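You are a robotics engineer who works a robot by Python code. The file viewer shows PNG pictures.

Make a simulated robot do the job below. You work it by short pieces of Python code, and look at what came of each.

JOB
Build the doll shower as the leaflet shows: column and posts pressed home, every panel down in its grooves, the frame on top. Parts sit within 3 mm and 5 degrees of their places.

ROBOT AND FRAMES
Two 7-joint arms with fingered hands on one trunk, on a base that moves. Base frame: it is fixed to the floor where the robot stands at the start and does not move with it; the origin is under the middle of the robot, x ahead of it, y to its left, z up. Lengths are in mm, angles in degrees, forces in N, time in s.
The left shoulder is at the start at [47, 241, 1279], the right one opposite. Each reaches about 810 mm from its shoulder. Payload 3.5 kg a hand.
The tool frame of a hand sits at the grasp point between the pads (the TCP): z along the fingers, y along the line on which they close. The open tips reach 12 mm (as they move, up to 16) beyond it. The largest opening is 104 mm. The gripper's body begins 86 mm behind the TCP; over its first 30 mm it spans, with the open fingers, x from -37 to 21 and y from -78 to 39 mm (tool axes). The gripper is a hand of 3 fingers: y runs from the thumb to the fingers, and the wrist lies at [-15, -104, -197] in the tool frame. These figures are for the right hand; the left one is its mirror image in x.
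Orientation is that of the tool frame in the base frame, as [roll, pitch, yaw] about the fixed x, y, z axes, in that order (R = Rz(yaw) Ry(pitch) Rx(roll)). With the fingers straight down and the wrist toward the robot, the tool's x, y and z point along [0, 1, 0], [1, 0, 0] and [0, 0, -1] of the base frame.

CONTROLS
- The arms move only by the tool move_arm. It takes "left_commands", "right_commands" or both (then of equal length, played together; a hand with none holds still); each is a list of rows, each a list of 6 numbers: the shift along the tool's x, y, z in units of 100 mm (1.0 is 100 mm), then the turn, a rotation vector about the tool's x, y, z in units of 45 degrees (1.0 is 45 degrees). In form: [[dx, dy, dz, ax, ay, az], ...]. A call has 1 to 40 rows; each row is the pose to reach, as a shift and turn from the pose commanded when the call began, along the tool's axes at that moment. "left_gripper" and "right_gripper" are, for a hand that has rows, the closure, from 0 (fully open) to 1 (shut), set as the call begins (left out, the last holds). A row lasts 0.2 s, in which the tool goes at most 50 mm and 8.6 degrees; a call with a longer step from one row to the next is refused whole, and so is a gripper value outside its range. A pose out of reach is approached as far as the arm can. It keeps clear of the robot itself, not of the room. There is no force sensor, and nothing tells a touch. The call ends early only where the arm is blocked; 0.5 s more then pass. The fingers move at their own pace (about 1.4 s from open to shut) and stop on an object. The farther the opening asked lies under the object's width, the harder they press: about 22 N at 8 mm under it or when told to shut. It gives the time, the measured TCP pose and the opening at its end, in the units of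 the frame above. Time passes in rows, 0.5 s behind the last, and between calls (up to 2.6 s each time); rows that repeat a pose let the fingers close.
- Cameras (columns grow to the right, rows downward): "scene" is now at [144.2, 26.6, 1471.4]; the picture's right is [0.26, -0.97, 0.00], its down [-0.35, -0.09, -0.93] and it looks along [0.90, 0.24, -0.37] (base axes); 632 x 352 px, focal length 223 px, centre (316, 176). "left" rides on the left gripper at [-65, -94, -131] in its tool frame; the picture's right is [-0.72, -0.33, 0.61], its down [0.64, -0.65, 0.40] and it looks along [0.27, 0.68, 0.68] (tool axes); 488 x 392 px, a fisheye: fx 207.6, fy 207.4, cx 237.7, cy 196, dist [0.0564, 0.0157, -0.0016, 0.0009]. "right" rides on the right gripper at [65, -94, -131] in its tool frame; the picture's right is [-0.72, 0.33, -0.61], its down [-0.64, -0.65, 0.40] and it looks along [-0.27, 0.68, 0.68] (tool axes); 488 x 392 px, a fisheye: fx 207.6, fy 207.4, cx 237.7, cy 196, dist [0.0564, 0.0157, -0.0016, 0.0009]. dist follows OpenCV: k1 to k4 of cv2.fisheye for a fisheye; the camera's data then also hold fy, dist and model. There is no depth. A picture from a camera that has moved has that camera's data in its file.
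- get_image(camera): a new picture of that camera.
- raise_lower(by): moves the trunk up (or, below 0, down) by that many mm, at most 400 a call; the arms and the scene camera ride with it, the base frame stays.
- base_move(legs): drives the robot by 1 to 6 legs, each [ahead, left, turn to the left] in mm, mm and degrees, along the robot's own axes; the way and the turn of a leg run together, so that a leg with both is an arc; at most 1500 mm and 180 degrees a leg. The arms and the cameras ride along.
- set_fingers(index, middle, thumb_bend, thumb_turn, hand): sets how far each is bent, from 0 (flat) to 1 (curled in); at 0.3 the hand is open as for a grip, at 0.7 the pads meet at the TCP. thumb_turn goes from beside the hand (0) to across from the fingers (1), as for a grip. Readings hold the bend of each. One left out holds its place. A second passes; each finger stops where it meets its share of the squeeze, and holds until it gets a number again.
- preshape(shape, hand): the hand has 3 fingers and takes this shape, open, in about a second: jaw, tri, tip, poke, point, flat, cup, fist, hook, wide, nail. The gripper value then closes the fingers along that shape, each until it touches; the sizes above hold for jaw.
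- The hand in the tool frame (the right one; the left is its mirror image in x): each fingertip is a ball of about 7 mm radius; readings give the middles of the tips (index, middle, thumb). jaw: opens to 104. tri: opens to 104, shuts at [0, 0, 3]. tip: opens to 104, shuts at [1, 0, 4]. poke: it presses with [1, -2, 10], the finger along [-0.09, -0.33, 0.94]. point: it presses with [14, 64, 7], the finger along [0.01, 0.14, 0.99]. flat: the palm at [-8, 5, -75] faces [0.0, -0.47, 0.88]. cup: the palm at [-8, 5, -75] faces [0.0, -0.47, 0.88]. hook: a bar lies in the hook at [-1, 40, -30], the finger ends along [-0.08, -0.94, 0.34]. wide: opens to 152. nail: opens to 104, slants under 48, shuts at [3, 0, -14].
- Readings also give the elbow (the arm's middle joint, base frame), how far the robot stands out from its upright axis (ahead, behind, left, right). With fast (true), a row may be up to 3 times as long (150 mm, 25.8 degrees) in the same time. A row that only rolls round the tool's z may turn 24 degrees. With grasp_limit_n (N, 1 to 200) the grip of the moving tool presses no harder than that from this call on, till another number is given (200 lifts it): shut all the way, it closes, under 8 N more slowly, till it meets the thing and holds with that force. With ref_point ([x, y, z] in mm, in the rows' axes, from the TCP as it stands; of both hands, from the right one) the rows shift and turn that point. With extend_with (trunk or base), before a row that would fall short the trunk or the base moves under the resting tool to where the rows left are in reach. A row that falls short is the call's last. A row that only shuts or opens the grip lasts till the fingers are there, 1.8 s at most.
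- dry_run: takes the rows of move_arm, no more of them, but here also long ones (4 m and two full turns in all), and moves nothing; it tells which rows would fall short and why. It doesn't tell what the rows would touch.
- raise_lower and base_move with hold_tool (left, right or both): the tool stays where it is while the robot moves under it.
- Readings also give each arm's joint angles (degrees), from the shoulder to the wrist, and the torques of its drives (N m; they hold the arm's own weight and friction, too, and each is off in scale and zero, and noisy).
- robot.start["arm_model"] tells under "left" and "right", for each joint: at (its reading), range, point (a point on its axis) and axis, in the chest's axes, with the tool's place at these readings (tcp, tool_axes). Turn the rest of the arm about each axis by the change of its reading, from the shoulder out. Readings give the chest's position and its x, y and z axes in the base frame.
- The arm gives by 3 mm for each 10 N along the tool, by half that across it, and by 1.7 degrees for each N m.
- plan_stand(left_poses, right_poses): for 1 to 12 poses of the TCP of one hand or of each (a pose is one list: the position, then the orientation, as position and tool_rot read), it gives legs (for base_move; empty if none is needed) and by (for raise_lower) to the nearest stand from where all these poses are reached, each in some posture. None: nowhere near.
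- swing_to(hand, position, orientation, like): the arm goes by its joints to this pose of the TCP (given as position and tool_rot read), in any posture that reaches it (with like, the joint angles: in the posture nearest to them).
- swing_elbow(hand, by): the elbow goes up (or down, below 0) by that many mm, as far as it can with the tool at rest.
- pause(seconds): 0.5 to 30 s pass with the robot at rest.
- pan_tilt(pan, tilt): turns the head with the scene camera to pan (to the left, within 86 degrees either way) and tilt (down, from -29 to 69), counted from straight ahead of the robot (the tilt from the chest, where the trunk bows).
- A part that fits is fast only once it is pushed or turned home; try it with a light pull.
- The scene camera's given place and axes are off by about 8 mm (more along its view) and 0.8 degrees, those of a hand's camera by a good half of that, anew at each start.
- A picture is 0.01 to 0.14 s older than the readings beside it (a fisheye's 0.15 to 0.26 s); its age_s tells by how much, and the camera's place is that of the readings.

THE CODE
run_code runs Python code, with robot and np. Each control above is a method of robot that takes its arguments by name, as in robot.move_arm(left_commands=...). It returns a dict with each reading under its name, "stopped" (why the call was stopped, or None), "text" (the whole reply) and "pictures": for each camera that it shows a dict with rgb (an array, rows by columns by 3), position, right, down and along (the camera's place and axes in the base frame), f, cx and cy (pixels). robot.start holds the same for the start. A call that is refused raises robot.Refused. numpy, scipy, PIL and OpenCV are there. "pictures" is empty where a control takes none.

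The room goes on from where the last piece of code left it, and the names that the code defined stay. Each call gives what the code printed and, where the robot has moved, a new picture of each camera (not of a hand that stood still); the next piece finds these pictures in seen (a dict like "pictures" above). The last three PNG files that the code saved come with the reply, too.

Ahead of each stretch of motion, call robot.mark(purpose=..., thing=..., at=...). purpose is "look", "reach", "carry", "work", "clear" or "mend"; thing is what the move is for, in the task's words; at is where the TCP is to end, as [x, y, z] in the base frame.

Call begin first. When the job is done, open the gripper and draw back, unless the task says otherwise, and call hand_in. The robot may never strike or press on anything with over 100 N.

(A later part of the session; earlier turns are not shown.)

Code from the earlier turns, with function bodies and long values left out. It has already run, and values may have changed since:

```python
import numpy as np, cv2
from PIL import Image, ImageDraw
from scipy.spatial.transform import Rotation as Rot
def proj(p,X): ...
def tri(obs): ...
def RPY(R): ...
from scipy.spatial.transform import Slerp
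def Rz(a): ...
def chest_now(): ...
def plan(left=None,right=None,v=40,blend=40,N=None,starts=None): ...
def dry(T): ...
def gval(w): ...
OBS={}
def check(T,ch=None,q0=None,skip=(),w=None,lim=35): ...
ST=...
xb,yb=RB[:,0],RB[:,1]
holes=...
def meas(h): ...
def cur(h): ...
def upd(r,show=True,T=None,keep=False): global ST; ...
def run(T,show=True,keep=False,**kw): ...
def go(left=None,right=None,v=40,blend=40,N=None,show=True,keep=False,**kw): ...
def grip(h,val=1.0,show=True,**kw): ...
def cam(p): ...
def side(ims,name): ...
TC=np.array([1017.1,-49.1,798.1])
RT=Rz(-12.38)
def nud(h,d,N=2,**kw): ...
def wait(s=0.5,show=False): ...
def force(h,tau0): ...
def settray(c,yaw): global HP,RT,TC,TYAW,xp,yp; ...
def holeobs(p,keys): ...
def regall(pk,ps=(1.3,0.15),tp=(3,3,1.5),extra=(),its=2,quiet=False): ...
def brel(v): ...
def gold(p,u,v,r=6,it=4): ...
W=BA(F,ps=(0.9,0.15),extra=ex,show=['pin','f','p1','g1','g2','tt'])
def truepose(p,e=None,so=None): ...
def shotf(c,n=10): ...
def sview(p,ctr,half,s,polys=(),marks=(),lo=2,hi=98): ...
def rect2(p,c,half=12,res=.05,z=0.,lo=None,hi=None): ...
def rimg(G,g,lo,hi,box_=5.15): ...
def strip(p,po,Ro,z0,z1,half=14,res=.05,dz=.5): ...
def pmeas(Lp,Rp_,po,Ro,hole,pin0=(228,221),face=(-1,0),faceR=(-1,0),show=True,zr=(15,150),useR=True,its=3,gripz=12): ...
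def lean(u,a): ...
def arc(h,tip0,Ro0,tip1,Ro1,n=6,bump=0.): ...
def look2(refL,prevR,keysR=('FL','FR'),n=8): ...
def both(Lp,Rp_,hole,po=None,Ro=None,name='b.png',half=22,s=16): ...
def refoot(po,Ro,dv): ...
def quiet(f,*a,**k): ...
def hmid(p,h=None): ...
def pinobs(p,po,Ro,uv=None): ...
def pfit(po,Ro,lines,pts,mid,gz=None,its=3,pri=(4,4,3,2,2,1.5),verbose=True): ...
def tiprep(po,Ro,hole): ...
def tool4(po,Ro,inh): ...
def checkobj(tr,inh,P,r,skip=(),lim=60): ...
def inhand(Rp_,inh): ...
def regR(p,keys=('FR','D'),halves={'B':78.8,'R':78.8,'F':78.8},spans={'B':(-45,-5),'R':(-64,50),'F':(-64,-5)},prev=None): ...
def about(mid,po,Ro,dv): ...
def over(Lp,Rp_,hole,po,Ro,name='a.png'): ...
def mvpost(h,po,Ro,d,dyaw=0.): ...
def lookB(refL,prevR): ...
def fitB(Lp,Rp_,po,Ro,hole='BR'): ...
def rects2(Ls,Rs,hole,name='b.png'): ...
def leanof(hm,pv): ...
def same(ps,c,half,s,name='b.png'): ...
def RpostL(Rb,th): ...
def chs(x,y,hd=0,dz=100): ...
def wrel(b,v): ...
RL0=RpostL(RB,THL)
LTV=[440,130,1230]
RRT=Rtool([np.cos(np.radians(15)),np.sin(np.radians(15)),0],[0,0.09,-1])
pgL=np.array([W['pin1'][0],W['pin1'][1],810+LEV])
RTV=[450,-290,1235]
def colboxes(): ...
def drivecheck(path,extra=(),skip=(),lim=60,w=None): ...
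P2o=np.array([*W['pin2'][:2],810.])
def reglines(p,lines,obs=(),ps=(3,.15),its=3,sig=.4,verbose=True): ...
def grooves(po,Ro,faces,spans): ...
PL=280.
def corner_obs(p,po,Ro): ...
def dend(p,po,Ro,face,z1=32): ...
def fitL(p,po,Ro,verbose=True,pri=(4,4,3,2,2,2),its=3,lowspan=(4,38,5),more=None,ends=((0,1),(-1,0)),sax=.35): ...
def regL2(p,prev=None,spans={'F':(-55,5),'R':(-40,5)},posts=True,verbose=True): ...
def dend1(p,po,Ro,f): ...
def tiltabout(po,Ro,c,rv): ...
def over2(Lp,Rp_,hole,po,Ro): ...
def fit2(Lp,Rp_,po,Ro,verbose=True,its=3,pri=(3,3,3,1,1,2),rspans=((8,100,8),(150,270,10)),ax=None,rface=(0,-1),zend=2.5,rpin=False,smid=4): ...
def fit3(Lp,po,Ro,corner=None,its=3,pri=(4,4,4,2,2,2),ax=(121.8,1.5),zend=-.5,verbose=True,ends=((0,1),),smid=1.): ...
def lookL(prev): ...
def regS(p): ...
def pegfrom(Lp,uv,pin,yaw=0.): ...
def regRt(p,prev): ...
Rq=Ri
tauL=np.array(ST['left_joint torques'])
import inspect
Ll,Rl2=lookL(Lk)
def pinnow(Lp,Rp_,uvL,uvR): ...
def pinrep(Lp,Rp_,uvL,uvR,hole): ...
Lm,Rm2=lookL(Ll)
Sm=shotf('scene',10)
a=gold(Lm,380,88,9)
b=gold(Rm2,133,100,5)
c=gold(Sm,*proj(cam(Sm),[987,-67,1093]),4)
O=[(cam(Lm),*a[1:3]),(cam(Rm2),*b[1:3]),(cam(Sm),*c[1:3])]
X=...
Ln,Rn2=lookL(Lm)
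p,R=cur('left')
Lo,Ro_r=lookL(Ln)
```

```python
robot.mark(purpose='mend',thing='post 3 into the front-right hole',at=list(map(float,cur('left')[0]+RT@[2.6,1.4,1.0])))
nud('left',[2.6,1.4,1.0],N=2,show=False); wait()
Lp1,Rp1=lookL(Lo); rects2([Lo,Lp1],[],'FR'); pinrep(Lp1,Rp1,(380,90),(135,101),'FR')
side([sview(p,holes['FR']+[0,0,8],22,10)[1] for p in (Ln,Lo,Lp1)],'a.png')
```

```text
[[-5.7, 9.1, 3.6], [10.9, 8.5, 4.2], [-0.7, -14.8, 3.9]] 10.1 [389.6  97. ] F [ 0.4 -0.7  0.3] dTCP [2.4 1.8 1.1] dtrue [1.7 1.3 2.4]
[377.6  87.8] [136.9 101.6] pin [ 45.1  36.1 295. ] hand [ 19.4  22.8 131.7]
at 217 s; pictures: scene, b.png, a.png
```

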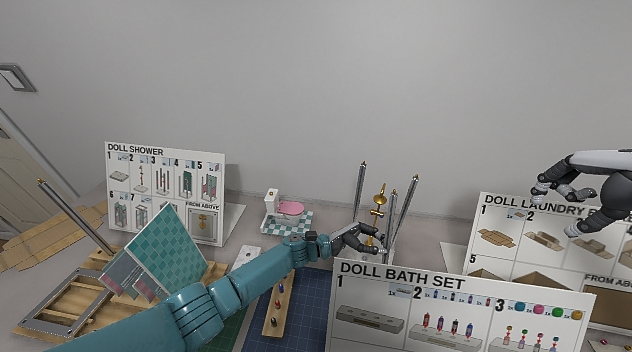

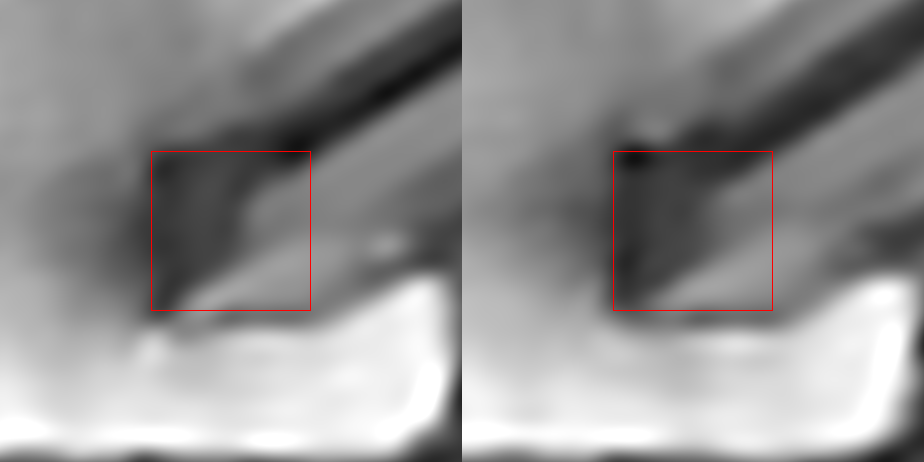

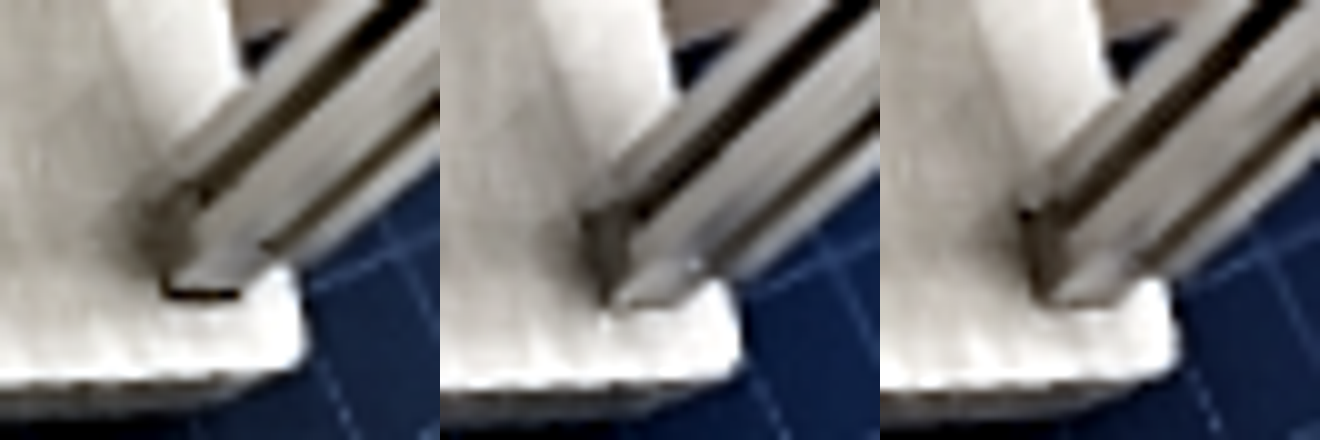

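```python
def pinRS(Rp_,guess,hole):
    S_=shotf('scene',14); quiet(regS,S_); quiet(regRt,Rp_,Rq)
    b=gold(Rp_,*proj(cam(Rp_),guess),5); c=gold(S_,*proj(cam(S_),guess),4)
    X,r=tri([(cam(Rp_),*b[1:3]),(cam(S_),*c[1:3])]); d=RT.T@(X-holes[hole]); print('pinRS',d,r,'dist',np.linalg.norm(d).round(1),np.round(b[1:3],1),np.round(c[1:3],1)); return X,S_
X,Sp1=pinRS(Rp1,holes['FR']+RT@[44,34,293],'FR')
print(np.linalg.norm([38.2,34.5+2.5,295.7]))
def rectw(ps,hole,half=22,res=.1,name='b.png'):
    ims=[]
    for p in ps:
        G,g=rect2(p,holes[hole]+RT@[5,-8,0],half,res); w=np.percentile(G,97); ims.append(Image.fromarray(np.clip((G-.2*w)/(.75*w)*255,0,255).astype(np.uint8)).convert('RGB'))
    side(ims,name)
rectw([Ln,Lo,Lp1],'FR')
```

```text
pinRS [ 47.7  38.4 289.2] [0.2, 0.2] dist 295.6 [136.9 101.6] [393.9 191.2]
300.44422111267176
at 217 s; pictures: b.png
```

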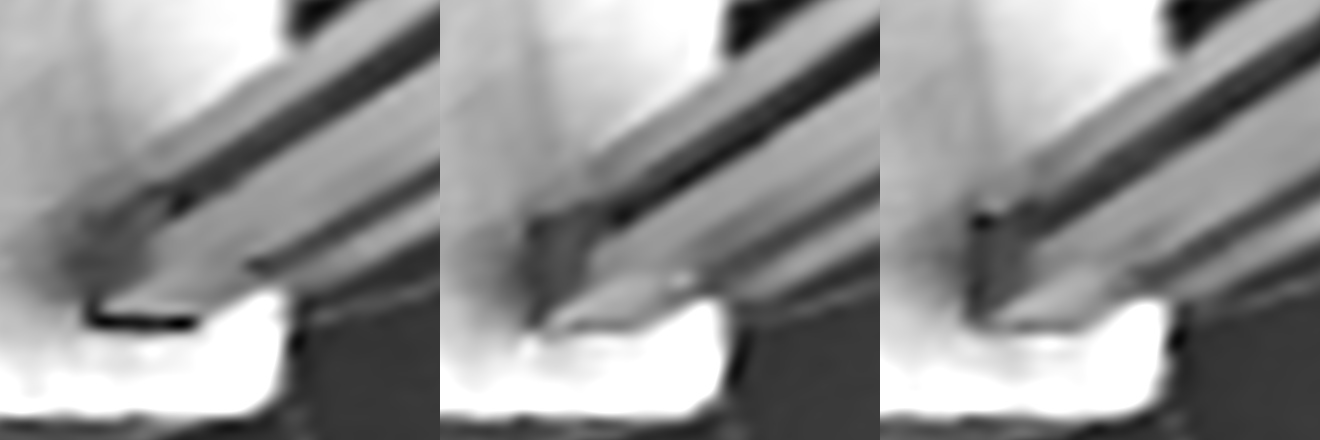

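```python
H=holes['FR']
ez=RT@np.array([38.8,29.1,293.3]); ez/=np.linalg.norm(ez); _,Ro0=leanof(H+ez,H)
tip0=H+RT@[2.3,2.0,-2.7]
Rhalf=Slerp([0,1],Rot.from_matrix([Ro0,RT]))(0.5).as_matrix()
p,R=cur('left')
def arcs(h,seq,n=4):
    p,R=cur(h); t0,R0_=seq[0]; out=[]
    for (ta,Ra_),(tb,Rb__) in zip(seq[:-1],seq[1:]):
        sl=Slerp([0,1],Rot.from_matrix([Ra_,Rb__]))
        for t in np.arange(1,n+1)/n:
            D=sl(t).as_matrix()@R0_.T; out.append((ta*(1-t)+tb*t+D@(p-t0),D@R))
    return out
W_=arcs('left',[(tip0,Ro0),(H+RT@[0.8,0.8,-6.5],Rhalf),(H+RT@[0,0,-10],RT)])
T=plan(left=W_,N=8,blend=1); check(T,skip=('cabin',),lim=30); print(dry(T))
print(W_[-1][0],RPY(W_[-1][1]),RT.T@W_[-1][1])
```

```text
left rows 8 ikerr 0.0 limit margin (25, 5) q [34.0, 8.0, -46.0, 59.0, 136.0, -42.0, -29.0] elbow [682.7 267.1 998. ] {'bottles': (15, 'wrist', 0), 'mixer': (12, 'finger', 0)}
every row is in reach
left fingertips at the last pose, as now bent (base frame): [[955.0, -91.0, 932.0], [954.0, -90.0, 915.0], [932.0, -82.0, 924.0]]
{'stopped': None, 'text': 'every row is in reach\nleft fingertips at the last pose, as now bent (base frame): [[955.0, -91.0, 932.0], [954.0, -90.0, 915.0], [932.0, -82.0, 924.0]]', 'every row is in reach': '', 'left fingertips at the last pose, as now bent (base frame)': [[955.0, -91.0, 932.0], [954.0, -90.0, 915.0], [932.0, -82.0, 924.0]], 'pictures': {}}
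[947.1 -84.5 925.6] [109.9  83.7   1.4] [[ 0.1  1.  -0.1]
 [ 0.  -0.1 -1. ]
 [-1.   0.1 -0. ]]
at 217 s; pictures: scene
```

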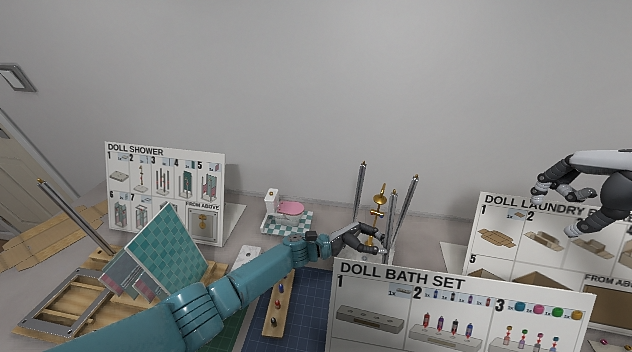

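```python
robot.mark(purpose='carry',thing='post 3 into the front-right hole',at=list(map(float,W_[-1][0])))
run(T,show=False,keep=True); wait()
def lookL2(prev,tau=None):
    Lp,Rp_=shotf('left',8),shotf('right',8); Rp_['E']=Rq['E']; regL2(Lp,prev,verbose=True)
    print(Lp['tips']['left'].tolist(),ST['left_gripper_width'],'F',force('left',tauL if tau is None else tau),'hand',RT.T@(truepose(Lp)[0]-H)); return Lp,Rp_
Lq1,Rq1=lookL2(Lp1); rectw([Lp1,Lq1],'FR')
X,Sq1=pinRS(Rq1,H+RT@[0,0,288],'FR')
side([sview(Sq1,TC+[0,0,250],90,3,marks=[X,H+[0,0,PL+6.3]])[1],sview(Rq1,TC+[0,0,250],90,3,marks=[X,H+[0,0,PL+6.3]])[1]],'a.png')
```

```text
E [-0.24, 3.02, 1.71, -0.01, 0.01, -0.07] [10, 10, 22, 22] res [-1.4, 1.7, 0.3, 0.2, 0.3, 0.3, 0.4, 0.3, 0.4, 0.4, 0.5, 0.8, -0.3, -0.4, -0.3, -0.4, -0.4, -0.4, -0.4, -0.4, -0.4, 0.5, -0.2, -0.0, 0.2, 0.1, 0.3, -0.4, -0.1, -0.2, 0.0, 0.1, 0.1, 0.3, 0.3, 0.3, 0.3, -0.0, -0.4, -0.3, -0.0, -0.2, -0.2, -0.2, -0.2, 0.0, -0.1, 0.1, -0.2, -0.2, -0.2, -0.2, -0.3, 0.1, 0.1, -0.0, 0.0, 0.0, -0.2, -0.2, -0.1, -0.3, -0.1, 0.0, -0.1, 0.0]
[[-5.7, 9.1, 3.6], [10.9, 8.5, 4.2], [-0.7, -14.8, 3.9]] 10.5 F [ 0.4 -1.3 -0.6] hand [  1.8   6.1 125. ]
pinRS [ -0.2   2.1 288.7] [0.3, 0.3] dist 288.7 [112.  121.5] [408.5 212.1]
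at 219 s; pictures: scene, left, b.png, a.png
```

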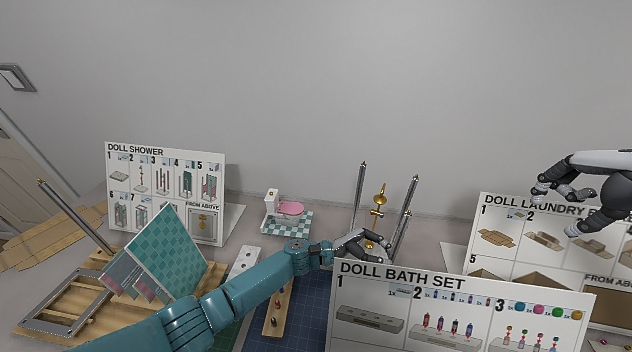

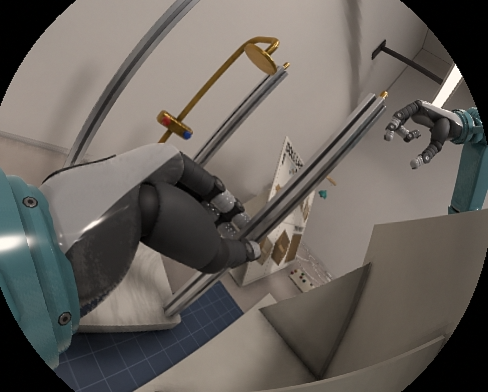

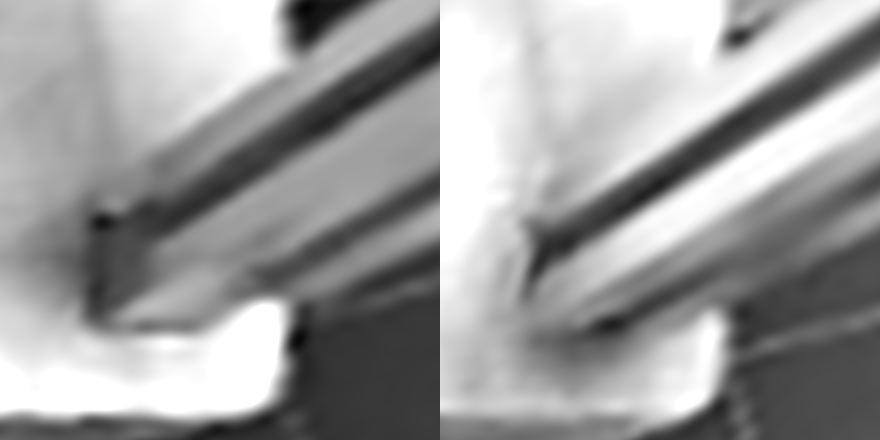

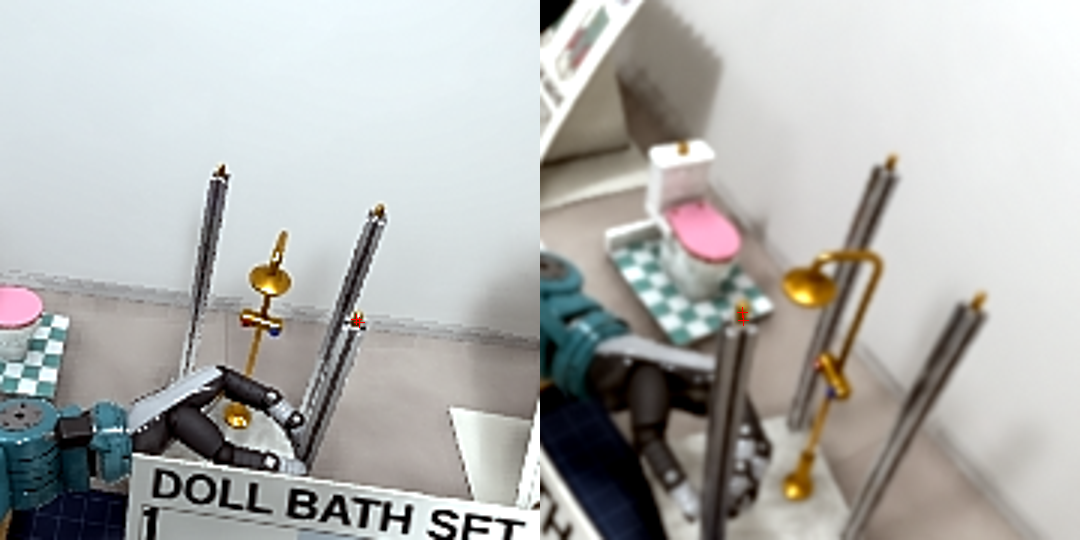

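```python
tauU=np.array(ST['left_joint torques']); pU=cur('left')[0].copy()
robot.mark(purpose='work',thing='press post 3 home',at=list(map(float,pU+[0,0,-11])))
nud('left',[0,-0.8,-11],N=4,show=False); wait()
Lq2,Rq2=lookL2(Lq1,tauU); rectw([Lq1,Lq2],'FR')
X,Sq2=pinRS(Rq2,H+RT@[0,0,288],'FR')
```

```text
E [0.75, 2.14, 0.6, -0.0, 0.02, -0.06] [10, 10, 22, 22] res [-1.1, 1.7, 0.3, 0.3, 0.3, 0.3, 0.2, 0.3, 0.4, 0.5, 0.5, 0.9, -0.3, -0.4, -0.4, -0.4, -0.4, -0.4, -0.4, -0.4, -0.4, 0.8, 0.1, -0.2, 0.1, 0.2, -0.2, -0.1, 0.0, 0.1, 0.2, 0.2, -0.1, 0.0, -0.3, -0.2, -0.1, -0.1, -0.0, -0.0, 0.0, 0.0, 0.1, 0.1, -0.2, -0.1, -0.2, 0.1, 0.1, -0.2, -0.2, -0.2, -0.3, 0.1, -0.1, -0.0, -0.0, -0.2, -0.4, -0.1, -0.1, -0.2, 0.1, 0.1, -0.0, 0.1]
[[-5.7, 9.1, 3.6], [9.6, 8.4, 2.8], [-2.0, -14.5, 3.4]] 9.9 F [  0.1  -0.3 -10.4] hand [  3.7   6.2 122. ]
pinRS [  1.5   0.1 286. ] [0.1, 0.1] dist 286.0 [113.8 124.1] [409.3 212.6]
at 221 s; pictures: scene, left, b.png
```

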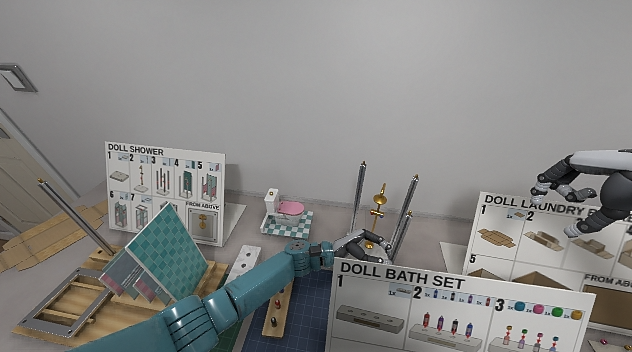

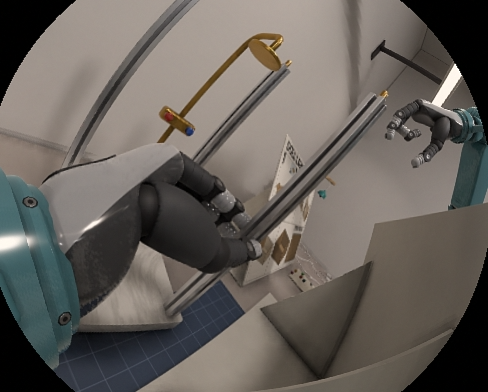

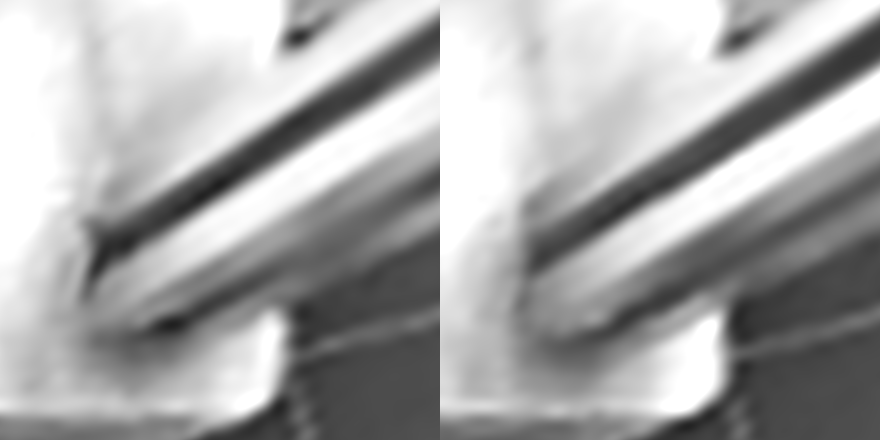

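```python
nud('left',[0,0,-3],N=2,show=False); print(force('left',tauU))
robot.mark(purpose='work',thing='light pull on post 3',at=list(map(float,pU+[0,0,2.5])))
nud('left',[0,0.4,16.5],N=4,show=False); wait()
Lq3,Rq3=lookL2(Lq2,tauU); rectw([Lq1,Lq2,Lq3],'FR')
X,Sq3=pinRS(Rq3,H+RT@[0,0,288],'FR')
for R__ in (Rq1,Rq2,Rq3): print([np.round(gold(R__,*uv,5)[1:3],2).tolist() for uv in ((113,123),(161,73),(190,119),(131,179))])
side([sview(p,H+[0,0,5],30,7)[1] for p in (Lq1,Lq2,Lq3)],'a.png')
```

```text
[ -0.2  -1.7 -13.3]
E [0.03, 5.03, 0.96, -0.01, -0.03, 0.68] [10, 10, 21, 22] res [0.3, 2.1, 0.5, 0.4, 0.4, 0.3, 0.4, 0.4, 0.5, 0.4, 0.7, 0.9, -0.2, -0.4, -0.4, -0.5, -0.6, -0.7, -0.8, -0.8, -0.9, -1.7, -0.9, -0.8, -0.5, -0.9, -0.8, -0.6, -0.4, -0.3, -0.1, -0.0, 0.2, 0.1, 0.3, 0.1, -0.0, 0.2, 0.0, 0.1, 0.3, 0.7, 0.5, -0.4, 0.1, -0.1, 0.1, 0.0, 0.0, -0.1, -0.1, -0.2, 0.0, -0.0, 0.1, 0.3, 0.1, 0.0, -0.0, 0.0, -0.2, 0.1, 0.4, 0.2, 0.3]
[[-5.7, 9.1, 3.6], [11.0, 7.7, 2.8], [0.2, -15.0, 3.1]] 10.2 F [-2.4 -0.6  8. ] hand [  0.9   8.1 124.8]
pinRS [  6.3   2.7 288.2] [1.2, 1.2] dist 288.3 [115.7 119.7] [408.5 209. ]
[[112.01, 121.52], [161.72, 71.51], [190.7, 118.07], [130.73, 179.18]]
[[113.81, 124.06], [161.96, 71.66], [190.98, 117.99], [130.88, 179.17]]
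[[115.66, 119.68], [164.08, 71.77], [192.46, 117.05], [130.13, 179.54]]
at 223 s; pictures: scene, left, b.png, a.png
```

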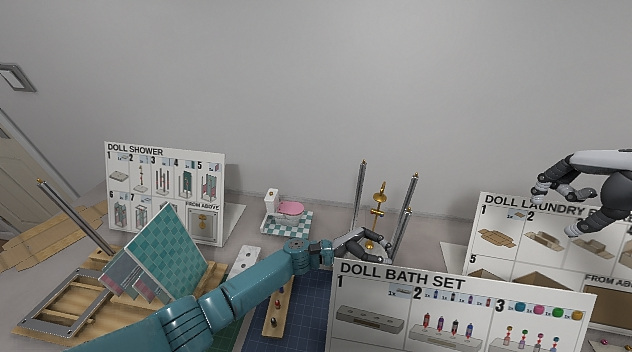

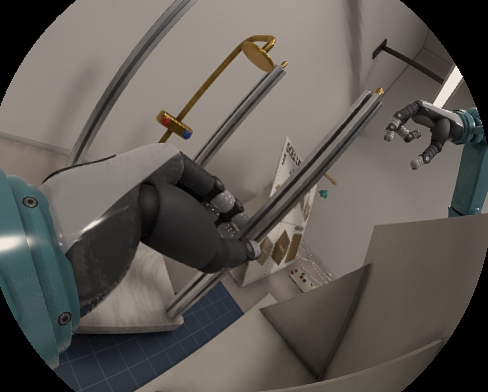

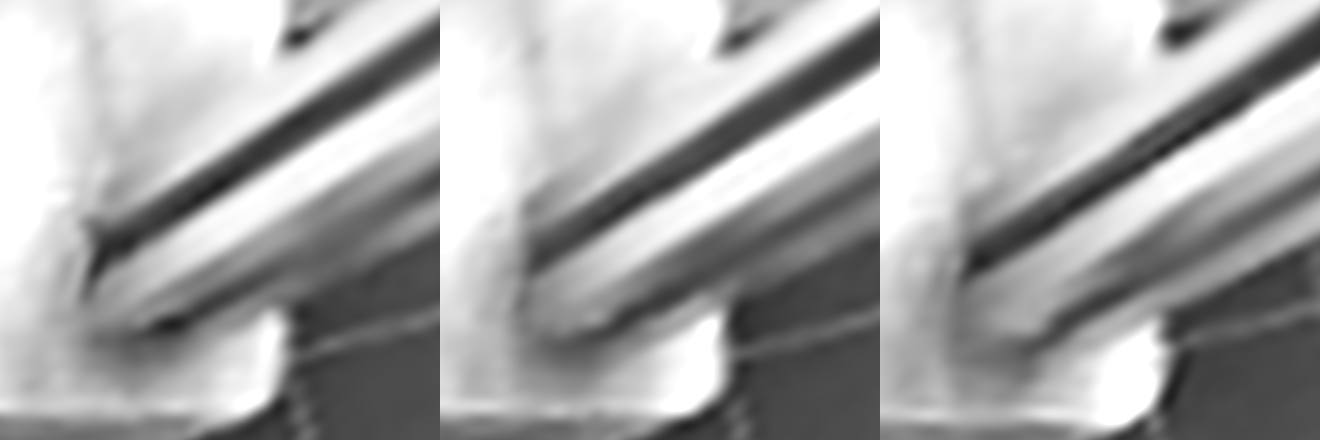

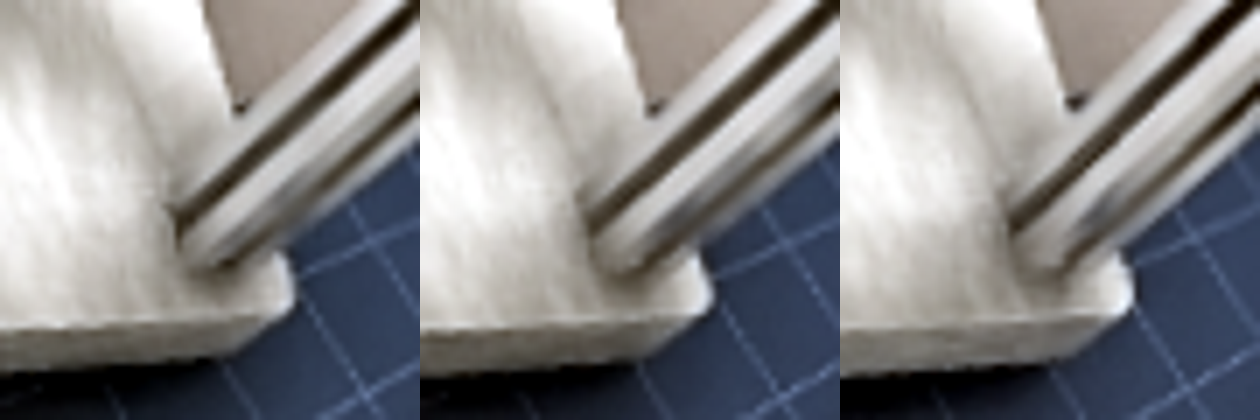

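```python
robot.mark(purpose='work',thing='set the tray back down after the pull on post 3',at=list(map(float,pU+[0,0,-2.5])))
nud('left',[0.3,0,-5],N=2,show=False); print(force('left',tauU))
DONE=['BL','BR','FR']; colboxes()
print(ST['robot x, y, heading'],cur('left'),LTV,RTV,RPY(RL0),RPY(RRT),meas('right')[0],RPY(meas('right')[1]))
print({k:[np.round(x,0).tolist() for x in v[:2]] for k,v in OBS.items()})
```

```text
[1.7 0.8 2.6]
[468.9, 3.3, 0.5] (array([947.3, -84.9, 923.1]), array([[ 0.1,  0.9, -0.3],
       [ 0. , -0.3, -0.9],
       [-1. ,  0.1, -0. ]])) [440, 130, 1230] [450, -290, 1235] [180.   86.   92.7] [178.7  -5.  105. ] [ 918.7 -284.1 1158.1] [178.7  -5.3 105.4]
{'table': [[930.0, -100.0, 760.0], [305.0, 1150.0, 21.0]], 'wall': [[1275.0, 0.0, 1500.0], [50.0, 2000.0, 1500.0]], 'leafShower': [[1031.0, 621.0, 915.0], [3.0, 209.0, 154.0]], 'leafBath': [[783.0, -177.0, 914.0], [3.0, 210.0, 152.0]], 'leafLaundry': [[1040.0, -499.0, 914.0], [3.0, 210.0, 151.0]], 'toilet': [[1102.0, 215.0, 830.0], [32.0, 52.0, 38.0]], 'bottles': [[845.0, 176.0, 805.0], [95.0, 28.0, 25.0]], 'shelf': [[892.0, 300.0, 793.0], [88.0, 32.0, 13.0]], 'teal': [[826.0, 402.0, 940.0], [60.0, 3.0, 130.0]], 'glass2': [[826.0, 443.0, 890.0], [60.0, 3.0, 75.0]], 'pink2': [[822.0, 488.0, 860.0], [60.0, 3.0, 45.0]], 'glass1': [[822.0, 532.0, 890.0], [60.0, 3.0, 75.0]], 'pink1': [[820.0, 578.0, 860.0], [60.0, 3.0, 45.0]], 'post2': [[857.0, 697.0, 955.0], [7.0, 7.0, 150.0]], 'frame': [[732.0, 684.0, 805.0], [76.0, 76.0, 10.0]], 'tray': [[1019.0, -45.0, 788.0], [76.0, 76.0, 10.0]], 'leafFoot': [[800.0, -170.0, 783.0], [100.0, 215.0, 3.0]], 'toiletbase': [[1100.0, 218.0, 788.0], [54.0, 75.0, 8.0]], 'tank': [[1101.0, 277.0, 855.0], [32.0, 20.0, 70.0]], 'pBL': [[1097.0, 3.0, 945.0], [7.0, 7.0, 147.0]],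 'pBR': [[1067.0, -122.0, 945.0], [7.0, 7.0, 147.0]], 'coltube': [[1061.0, -55.0, 930.0], [7.0, 7.0, 132.0]], 'colhead': [[1027.0, -47.0, 1043.0], [40.0, 17.0, 22.0]], 'mixer': [[1054.0, -53.0, 950.0], [16.0, 26.0, 20.0]], 'pFR': [[942.0, -93.0, 945.0], [7.0, 7.0, 147.0]]}
at 224 s; pictures: scene, left
```

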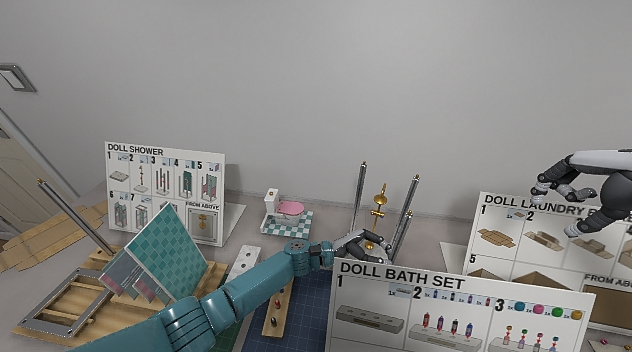

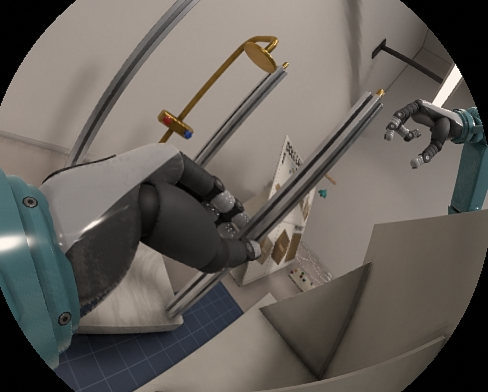

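```python
p,R=cur('left')
Wl=[(p+RT@[0,45,0],R),(p+RT@[-2,110,25],R),(np.array([945,95,1080.]),RL0),(brel([440,130,1180]),RL0)]
T=plan(left=Wl,v=45,blend=50); check(T,lim=45,w=44); print(dry(T)['text'])
c0,_=chest_now(); print(c0,chs(468.9,3.3,0.5,-25)[0],P2o,pgL,W['pin2'] if 'pin2' in W else list(W.keys()))
for y in (560,600,640,680):
    ch=chs(420,y,0,-25); b=[420,y,0]
    pg2=np.array([857.5,696.9,935])+yb*24
    Tk=plan(left=[(pg2+[-10,40,120],RL0),(pg2+[0,8,0],RL0),(pg2-yb*22,RL0)],v=45,starts={'left':(wrel(b,[440,130,1180]),RL0)})
    print(y); check(Tk,ch=ch,q0={'left':np.array([20,30,-40,90,130,-50,0.])},lim=45,w=44)
```

```text
Traceback (most recent call last):
  File "code195", line 3, in <module>
    T=plan(left=Wl,v=45,blend=50); check(T,lim=45,w=44); print(dry(T)['text'])
                                   ~~~~~^^^^^^^^^^^^^^^
AttributeError: 'int' object has no attribute 'get'
at 224 s; pictures: none, as the robot has not moved
```

```python
check(T,lim=45,w={'left':44}); print(dry(T)['text'])
c0,_=chest_now(); print(c0,chs(468.9,3.3,0.5,-25)[0],P2o,pgL,W['pin2'] if 'pin2' in W else list(W.keys()))
for y in (560,600,640,680):
    ch=chs(420,y,0,-25); b=[420,y,0]
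    pg2=np.array([857.5,696.9,935])+yb*24
    Tk=plan(left=[(pg2+[-10,40,120],RL0),(pg2+[0,8,0],RL0),(pg2-yb*22,RL0)],v=45,starts={'left':(wrel(b,[440,130,1180]),RL0)})
    print(y); check(Tk,ch=ch,q0={'left':np.array([20,30,-40,90,130,-50,0.])},lim=45,w={'left':44})
```

```text
left rows 11 ikerr 0.0 limit margin (18, 4) q [63.0, 74.0, -70.0, 126.0, 139.0, 1.0, 25.0] elbow [ 616.8  527.2 1202.4] {'bottles': (17, 'wrist', 0), 'teal': (-21, 'forearm', 6), 'coltube': (43, 'finger', 0), 'mixer': (30, 'finger', 0), 'pFR': (14, 'thumb', 0)}
every row is in reach
left fingertips at the last pose, as now bent (base frame): [[938.0, 133.0, 1185.0], [936.0, 134.0, 1168.0], [913.0, 132.0, 1180.0]]
every row is in reach
left fingertips at the last pose, as now bent (base frame): [[938.0, 133.0, 1185.0], [936.0, 134.0, 1168.0], [913.0, 132.0, 1180.0]]
[ 501.     4.  1254.2] [ 485.4    3.4 1256. ] [857.5 696.9 811.5] [855.7 741.4 935. ] [ 857.5  696.9 1098. ]
560
left rows 10 ikerr 0.1 limit margin (17, 4) q [3.0, 31.0, -15.0, 93.0, 123.0, -35.0, -9.0] elbow [475.9 949.2 991. ] {'post2': (14, 'thumb', 9)}
600
left rows 9 ikerr 0.1 limit margin (17, 4) q [4.0, 28.0, -20.0, 95.0, 118.0, -30.0, -7.0] elbow [480.9 974.  983.4] {'post2': (14, 'thumb', 8)}
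640
left rows 9 ikerr 0.2 limit margin (17, 4) q [6.0, 25.0, -24.0, 96.0, 112.0, -26.0, -3.0] elbow [487.2 995.5 975.6] {'post2': (14, 'thumb', 8)}
680
left rows 9 ikerr 0.2 limit margin (17, 4) q [42.0, 42.0, -83.0, 96.0, 76.0, 22.0, 60.0] elbow [ 605.9 1099.5 1060.8] {'post2': (14, 'thumb', 8)}
at 224 s; pictures: scene
```

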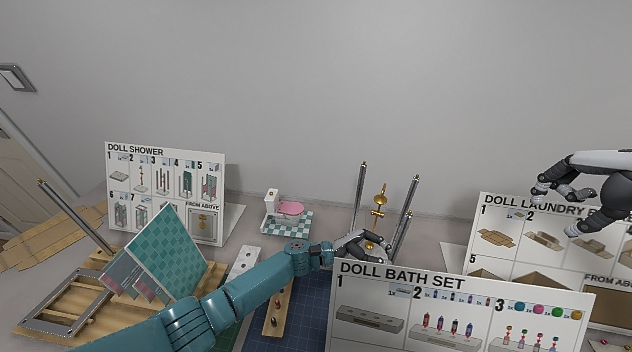

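```python
p,R=cur('left')
LTV=[470,60,1215]
Wl=[(p+RT@[0,45,0],R),(p+RT@[-6,72,70],R),(p+RT@[-12,88,215],Slerp([0,1],Rot.from_matrix([R,RL0]))(.5).as_matrix()),(brel(LTV),RL0)]
T=plan(left=Wl,v=45,blend=40); check(T,lim=50,w={'left':44}); print(brel(LTV),brel([0,0,0]))
```

```text
left rows 11 ikerr 0.0 limit margin (21, 4) q [107.0, 58.0, -112.0, 123.0, 142.0, 16.0, 36.0] elbow [ 696.8  489.  1277.9] {'bottles': (17, 'wrist', 0), 'teal': (-8, 'forearm', 6), 'coltube': (43, 'finger', 0), 'colhead': (-1, 'finger', 4), 'mixer': (30, 'finger', 0), 'pFR': (14, 'thumb', 0)}
[ 957.6   66.9 1215. ] [488.    3.9   0. ]
at 224 s; pictures: none, as the robot has not moved
```

```python
def tc(x,y,z): return TC+RT@np.array([x,y,z],float)
Rm_=Slerp([0,1],Rot.from_matrix([R,RL0]))(.5).as_matrix()
for wp,lt in (([(-64,-15,125),(-80,5,170),(-88,5,300)],[450,0,1215]),([(-64,-15,125),(-82,-5,170),(-90,-10,330)],[450,0,1215]),([(-64,-15,125),(-82,-5,170),(-90,-10,330)],[470,-20,1230])):
  for Rend in (R,RL0):
    Wl=[(tc(*wp[0]),R),(tc(*wp[1]),R),(tc(*wp[2]),R),(brel(lt),Rend)]
    T=plan(left=Wl,v=45,blend=40); check(T,lim=50,w={'left':44})
print(RT.T@(p-TC))
```

```text
left rows 11 ikerr 0.0 limit margin (29, 5) q [65.0, 44.0, -61.0, 108.0, 128.0, -19.0, 29.0] elbow [ 726.6  438.  1145.4] {'bottles': (17, 'wrist', 0), 'teal': (-14, 'forearm', 7), 'coltube': (44, 'finger', 0), 'colhead': (5, 'finger', 4), 'mixer': (31, 'finger', 0), 'pFR': (14, 'thumb', 0)}
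left rows 11 ikerr 0.0 limit margin (16, 5) q [117.0, 45.0, -123.0, 127.0, 148.0, 32.0, 37.0] elbow [ 737.8  442.9 1321.6] {'bottles': (17, 'wrist', 0), 'teal': (-15, 'forearm', 6), 'coltube': (44, 'finger', 0), 'colhead': (5, 'finger', 4), 'mixer': (31, 'finger', 0), 'pFR': (14, 'thumb', 0)}
left rows 11 ikerr 0.0 limit margin (29, 5) q [65.0, 44.0, -61.0, 108.0, 129.0, -19.0, 28.0] elbow [ 726.9  438.6 1146.9] {'bottles': (17, 'wrist', 0), 'teal': (-13, 'forearm', 6), 'coltube': (44, 'finger', 0), 'colhead': (1, 'finger', 4), 'mixer': (31, 'finger', 0), 'pFR': (14, 'thumb', 0)}
left rows 11 ikerr 0.0 limit margin (16, 5) q [117.0, 45.0, -124.0, 127.0, 148.0, 33.0, 38.0] elbow [ 737.9  442.3 1323.1] {'leafBath': (47, 'thumb', 4), 'bottles': (17, 'wrist', 0), 'teal': (-15, 'forearm', 6), 'coltube': (44, 'finger', 0), 'colhead': (1, 'finger', 4), 'mixer': (31, 'finger', 0), 'pFR': (14, 'thumb', 0)}
left rows 11 ikerr 0.0 limit margin (29, 5) q [70.0, 40.0, -64.0, 103.0, 129.0, -19.0, 30.0] elbow [ 748.5  419.  1158.1] {'leafBath': (49, 'thumb', 4), 'bottles': (17, 'wrist', 0), 'teal': (-15, 'forearm', 6), 'coltube': (44, 'finger', 0), 'colhead': (1, 'finger', 4), 'mixer': (31, 'finger', 0), 'pFR': (14, 'thumb', 0)}
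left rows 11 ikerr 0.0 limit margin (15, 5) q [121.0, 39.0, -125.0, 122.0, 149.0, 33.0, 43.0] elbow [ 751.1  416.6 1344.8] {'leafBath': (47, 'thumb', 4), 'bottles': (17, 'wrist', 0), 'teal': (-15, 'forearm', 6), 'coltube': (44, 'finger', 0), 'colhead': (1, 'finger', 4), 'mixer': (31, 'finger', 0), 'pFR': (14, 'thumb', 0)}
[-61.  -55.3 125. ]
at 224 s; pictures: none, as the robot has not moved
```

```python
for yaw in (20,30,40):
  for wp,lt in (([(-64,-10,125),(-72,32,165),(-76,40,300)],[450,40,1215]),):
    Wl=[(tc(*wp[0]),R),(tc(*wp[1]),Rz(yaw*.5)@R),(tc(*wp[2]),Rz(yaw)@R),(brel(lt),Rz(yaw)@R)]
    T=plan(left=Wl,v=45,blend=40); print(yaw,end=' '); check(T,lim=50,w={'left':44})
```

```text
20 left rows 11 ikerr 0.0 limit margin (18, 4) q [92.0, 58.0, -98.0, 126.0, 143.0, 19.0, 24.0] elbow [ 700.6  487.  1237. ] {'bottles': (17, 'wrist', 0), 'teal': (-10, 'forearm', 6), 'coltube': (44, 'finger', 0), 'colhead': (15, 'finger', 4), 'mixer': (31, 'finger', 0), 'pFR': (14, 'thumb', 0)}
30 left rows 12 ikerr 0.0 limit margin (9, 5) q [100.0, 56.0, -108.0, 133.0, 153.0, 38.0, 16.0] elbow [ 711.1  479.2 1258.6] {'bottles': (17, 'wrist', 0), 'teal': (0, 'forearm', 7), 'coltube': (44, 'finger', 0), 'colhead': (19, 'finger', 5), 'mixer': (31, 'finger', 0), 'pFR': (14, 'thumb', 0)}
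40 left rows 12 ikerr 0.0 limit margin (2, 5) q [95.0, 52.0, -103.0, 138.0, 161.0, 56.0, 6.0] elbow [ 726.3  465.8 1243.6] {'leafBath': (41, 'thumb', 6), 'bottles': (17, 'wrist', 0), 'teal': (11, 'forearm', 8), 'coltube': (44, 'finger', 0), 'colhead': (21, 'finger', 5), 'mixer': (31, 'finger', 0), 'pFR': (14, 'thumb', 0)}
at 224 s; pictures: none, as the robot has not moved
```

```python
Wl=[(tc(-64,-10,125),R),(tc(-76,38,165),R)]
T=plan(left=Wl,v=45,blend=40); o=check(T,lim=50,w={'left':44}); print(type(o))
qm=np.array([30,15,-46,80,130,-42,-15.])
for dz in (75,100,130):
    up=dz+25
    for lt in ([470,20,1180],[490,10,1170]):
        T2_=plan(left=[(tc(-76,38,max(165+up,330)),R),(brel(lt),R)],v=45,blend=40,starts={'left':(tc(-76,38,165+up),R)})
        print(dz,end=' '); check(T2_,ch=chs(468.9+8,3.3,.5,dz),q0={'left':qm},lim=50,w={'left':44})
for dz in (75,100):
  for y in (560,620):
    ch=chs(425+8,y,0,dz); b=[425,y,0]
    pg2=np.array([857.5,696.9,935])+yb*24
    Tk=plan(left=[(pg2+[10,20,140],RL0),(pg2+[0,8,0],RL0),(pg2-yb*22,RL0)],v=45,starts={'left':(wrel(b,[490,10,1170]),R)})
    print(dz,y,end=' '); check(Tk,ch=ch,q0={'left':qm},lim=45,w={'left':44})
```

```text
left rows 4 ikerr 0.0 limit margin (28, 5) q [33.0, 22.0, -42.0, 71.0, 136.0, -45.0, -20.0] elbow [ 671.6  342.7 1009.4] {'bottles': (17, 'wrist', 0), 'teal': (34, 'forearm', 3), 'coltube': (44, 'finger', 0), 'colhead': (44, 'finger', 3), 'mixer': (31, 'finger', 0), 'pFR': (18, 'finger', 0)}
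<class 'dict'>
75 left rows 4 ikerr 0.0 limit margin (31, 5) q [40.0, 30.0, -43.0, 85.0, 131.0, -39.0, 1.0] elbow [ 676.8  379.6 1152.2] {'teal': (44, 'forearm', 1), 'colhead': (14, 'finger', 0)}
75 left rows 4 ikerr 0.0 limit margin (31, 5) q [42.0, 26.0, -43.0, 77.0, 131.0, -42.0, -2.0] elbow [ 690.9  358.3 1152. ] {'teal': (44, 'forearm', 1), 'colhead': (13, 'finger', 0)}
100 left rows 4 ikerr 0.0 limit margin (31, 5) q [37.0, 28.0, -42.0, 80.0, 131.0, -42.0, -4.0] elbow [ 671.   368.3 1168.4] {'colhead': (26, 'finger', 0)}
100 left rows 3 ikerr 0.0 limit margin (31, 5) q [40.0, 23.0, -42.0, 72.0, 132.0, -45.0, -7.0] elbow [ 686.1  346.3 1169.8] {'colhead': (33, 'finger', 0)}
130 left rows 3 ikerr 0.0 limit margin (31, 5) q [35.0, 24.0, -41.0, 73.0, 133.0, -46.0, -10.0] elbow [ 665.9  353.5 1189.9] {}
130 left rows 2 ikerr 0.0 limit margin (31, 5) q [38.0, 20.0, -41.0, 64.0, 133.0, -49.0, -13.0] elbow [ 682.7  330.4 1193.8] {}
75 560 left rows 11 ikerr 0.0 limit margin (25, 5) q [7.0, 23.0, -20.0, 66.0, 138.0, -47.0, -35.0] elbow [ 504.4  911.3 1077.4] {'post2': (-3, 'thumb', 3)}
75 620 left rows 10 ikerr 0.0 limit margin (28, 5) q [7.0, 18.0, -23.0, 69.0, 135.0, -40.0, -36.0] elbow [ 503.7  943.7 1067.8] {'post2': (3, 'thumb', 3)}
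100 560 left rows 11 ikerr 0.0 limit margin (24, 5) q [10.0, 20.0, -19.0, 55.0, 138.0, -52.0, -40.0] elbow [ 518.7  894.3 1100.1] {'post2': (-3, 'thumb', 3)}
100 620 left rows 10 ikerr 0.0 limit margin (27, 5) q [9.0, 15.0, -22.0, 58.0, 137.0, -45.0, -41.0] elbow [ 515.9  928.3 1092.1] {'post2': (3, 'thumb', 3)}
at 224 s; pictures: none, as the robot has not moved
```

```python
robot.mark(purpose='clear',thing='post 3',at=list(map(float,tc(-76,45,168))))
grip('left',gval(44),show=False)
print(ST['left_gripper_width'],ST['left_shape'],ST['left_fingertips'])
if ST['left_gripper_width']>36:
    p,R=cur('left')
    go(left=[(tc(-64,-10,125),R),(tc(-76,45,168),R)],v=40,blend=40,show=False,keep=True)
    print(ST['left_elbow'],ST['left_joint angles'])
    upd(robot.raise_lower(by=100),False)
    print(meas('left')[0],ST['left_elbow'],chest_now()[0],RT.T@(meas('left')[0]-TC))
```

```text
44.1 jaw [[-5.6, 28.4, 4.1], [11.3, 29.0, 3.9], [-0.1, -29.6, 3.3]]
[676.7, 346.5, 1014.5] [34.0, 23.9, -44.1, 71.2, 139.0, -44.4, -21.1]
[ 955.3   15.5 1064.2] [646.4, 278.5, 1088.5] [ 483.2    2.8 1354.5] [-76.   44.3 266.1]
at 229 s; pictures: scene, right, left
```

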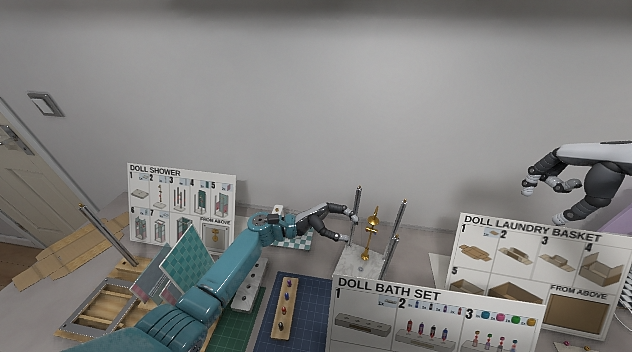

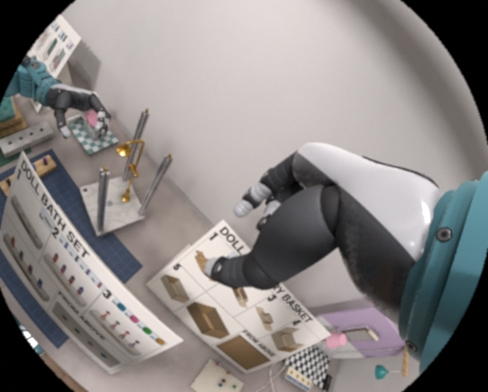

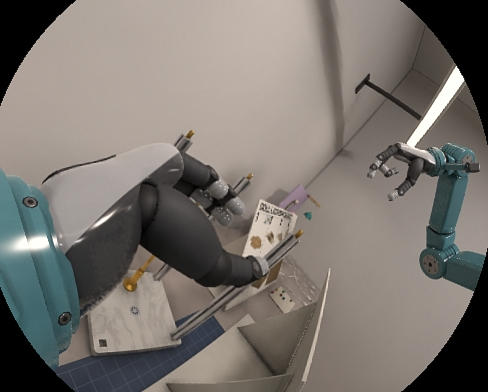

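```python
V30={c:shotf(c,8) for c in ('left','right','scene')}
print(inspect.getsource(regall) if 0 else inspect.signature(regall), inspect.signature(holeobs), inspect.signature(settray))
Lz=V30['left']; Lz['E']=Lq1['E'].copy()
mk=[holes[k]+[0,0,PL+6.3] for k in DONE]+[holes['FL'],holes['D']]
side([sview(Lz,TC,110,4,marks=mk)[1],sview(Lz,TC+[0,0,286],110,2.2,marks=mk)[1]],'a.png')
side([sview(V30['right'],TC+[0,0,120],200,2.2,marks=mk)[1],sview(V30['scene'],TC+[0,0,120],200,2.2,marks=mk)[1]],'b.png')
```

```text
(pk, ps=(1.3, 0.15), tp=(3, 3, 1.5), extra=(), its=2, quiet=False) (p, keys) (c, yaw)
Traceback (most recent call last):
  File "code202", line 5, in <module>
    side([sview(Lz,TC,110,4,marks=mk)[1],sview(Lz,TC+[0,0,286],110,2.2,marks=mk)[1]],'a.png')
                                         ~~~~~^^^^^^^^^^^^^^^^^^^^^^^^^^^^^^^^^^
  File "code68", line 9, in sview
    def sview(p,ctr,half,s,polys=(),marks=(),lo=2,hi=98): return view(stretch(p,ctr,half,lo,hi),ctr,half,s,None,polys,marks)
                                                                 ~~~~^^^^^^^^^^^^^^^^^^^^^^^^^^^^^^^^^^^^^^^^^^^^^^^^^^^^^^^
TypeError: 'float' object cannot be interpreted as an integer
at 229 s; pictures: none, as the robot has not moved
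```

```python
side([sview(Lz,TC,70,4,marks=mk)[1],sview(Lz,TC+[0,0,286],70,4,marks=mk)[1]],'a.png')
side([sview(V30['right'],TC+[0,0,160],70,4,marks=mk)[1],sview(V30['scene'],TC+[0,0,160],70,4,marks=mk)[1]],'b.png')
```

```text
at 229 s; pictures: a.png, b.png
```

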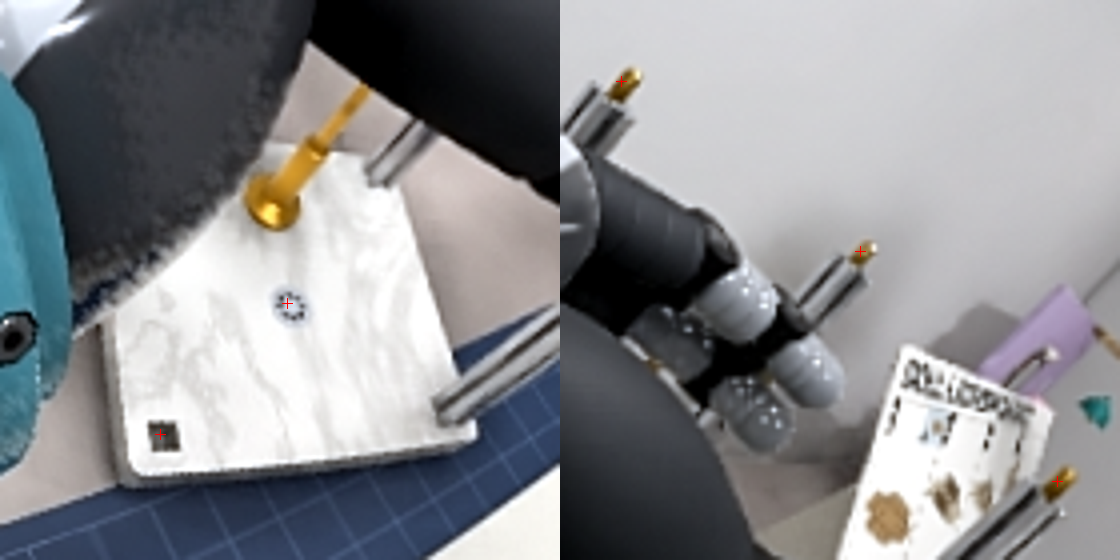

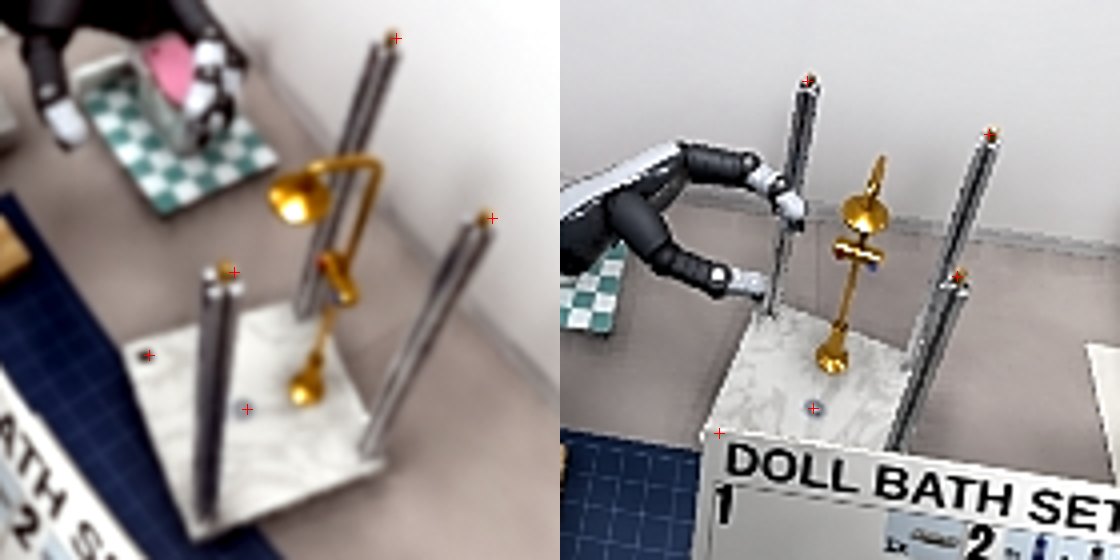

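```python
p,R=cur('left')
T=plan(left=[(tc(-76,46,335),R),(brel([480,25,1175]),R)],v=45,blend=40); check(T,lim=50,w={'left':44})
robot.mark(purpose='reach',thing='post 4',at=list(map(float,brel([480,25,1175]))))
run(T,show=False); print(meas('left')[0],ST['left_elbow'])
drivecheck([(436,200,0),(425,580,0)])
```

```text
left rows 4 ikerr 0.0 limit margin (31, 2) q [27.0, 15.0, -16.0, 88.0, 101.0, -57.0, 14.0] elbow [ 647.7  314.8 1098. ] {'colhead': (19, 'finger', 0)}
[ 948.7   31.4 1176.7] [647.9, 327.3, 1103.3]
drive {'teal': (4, 'lforearm', [452.0, 104.0]), 'post2': (-9, 'lforearm', [429.0, 453.0])}
at 230 s; pictures: scene, left
```

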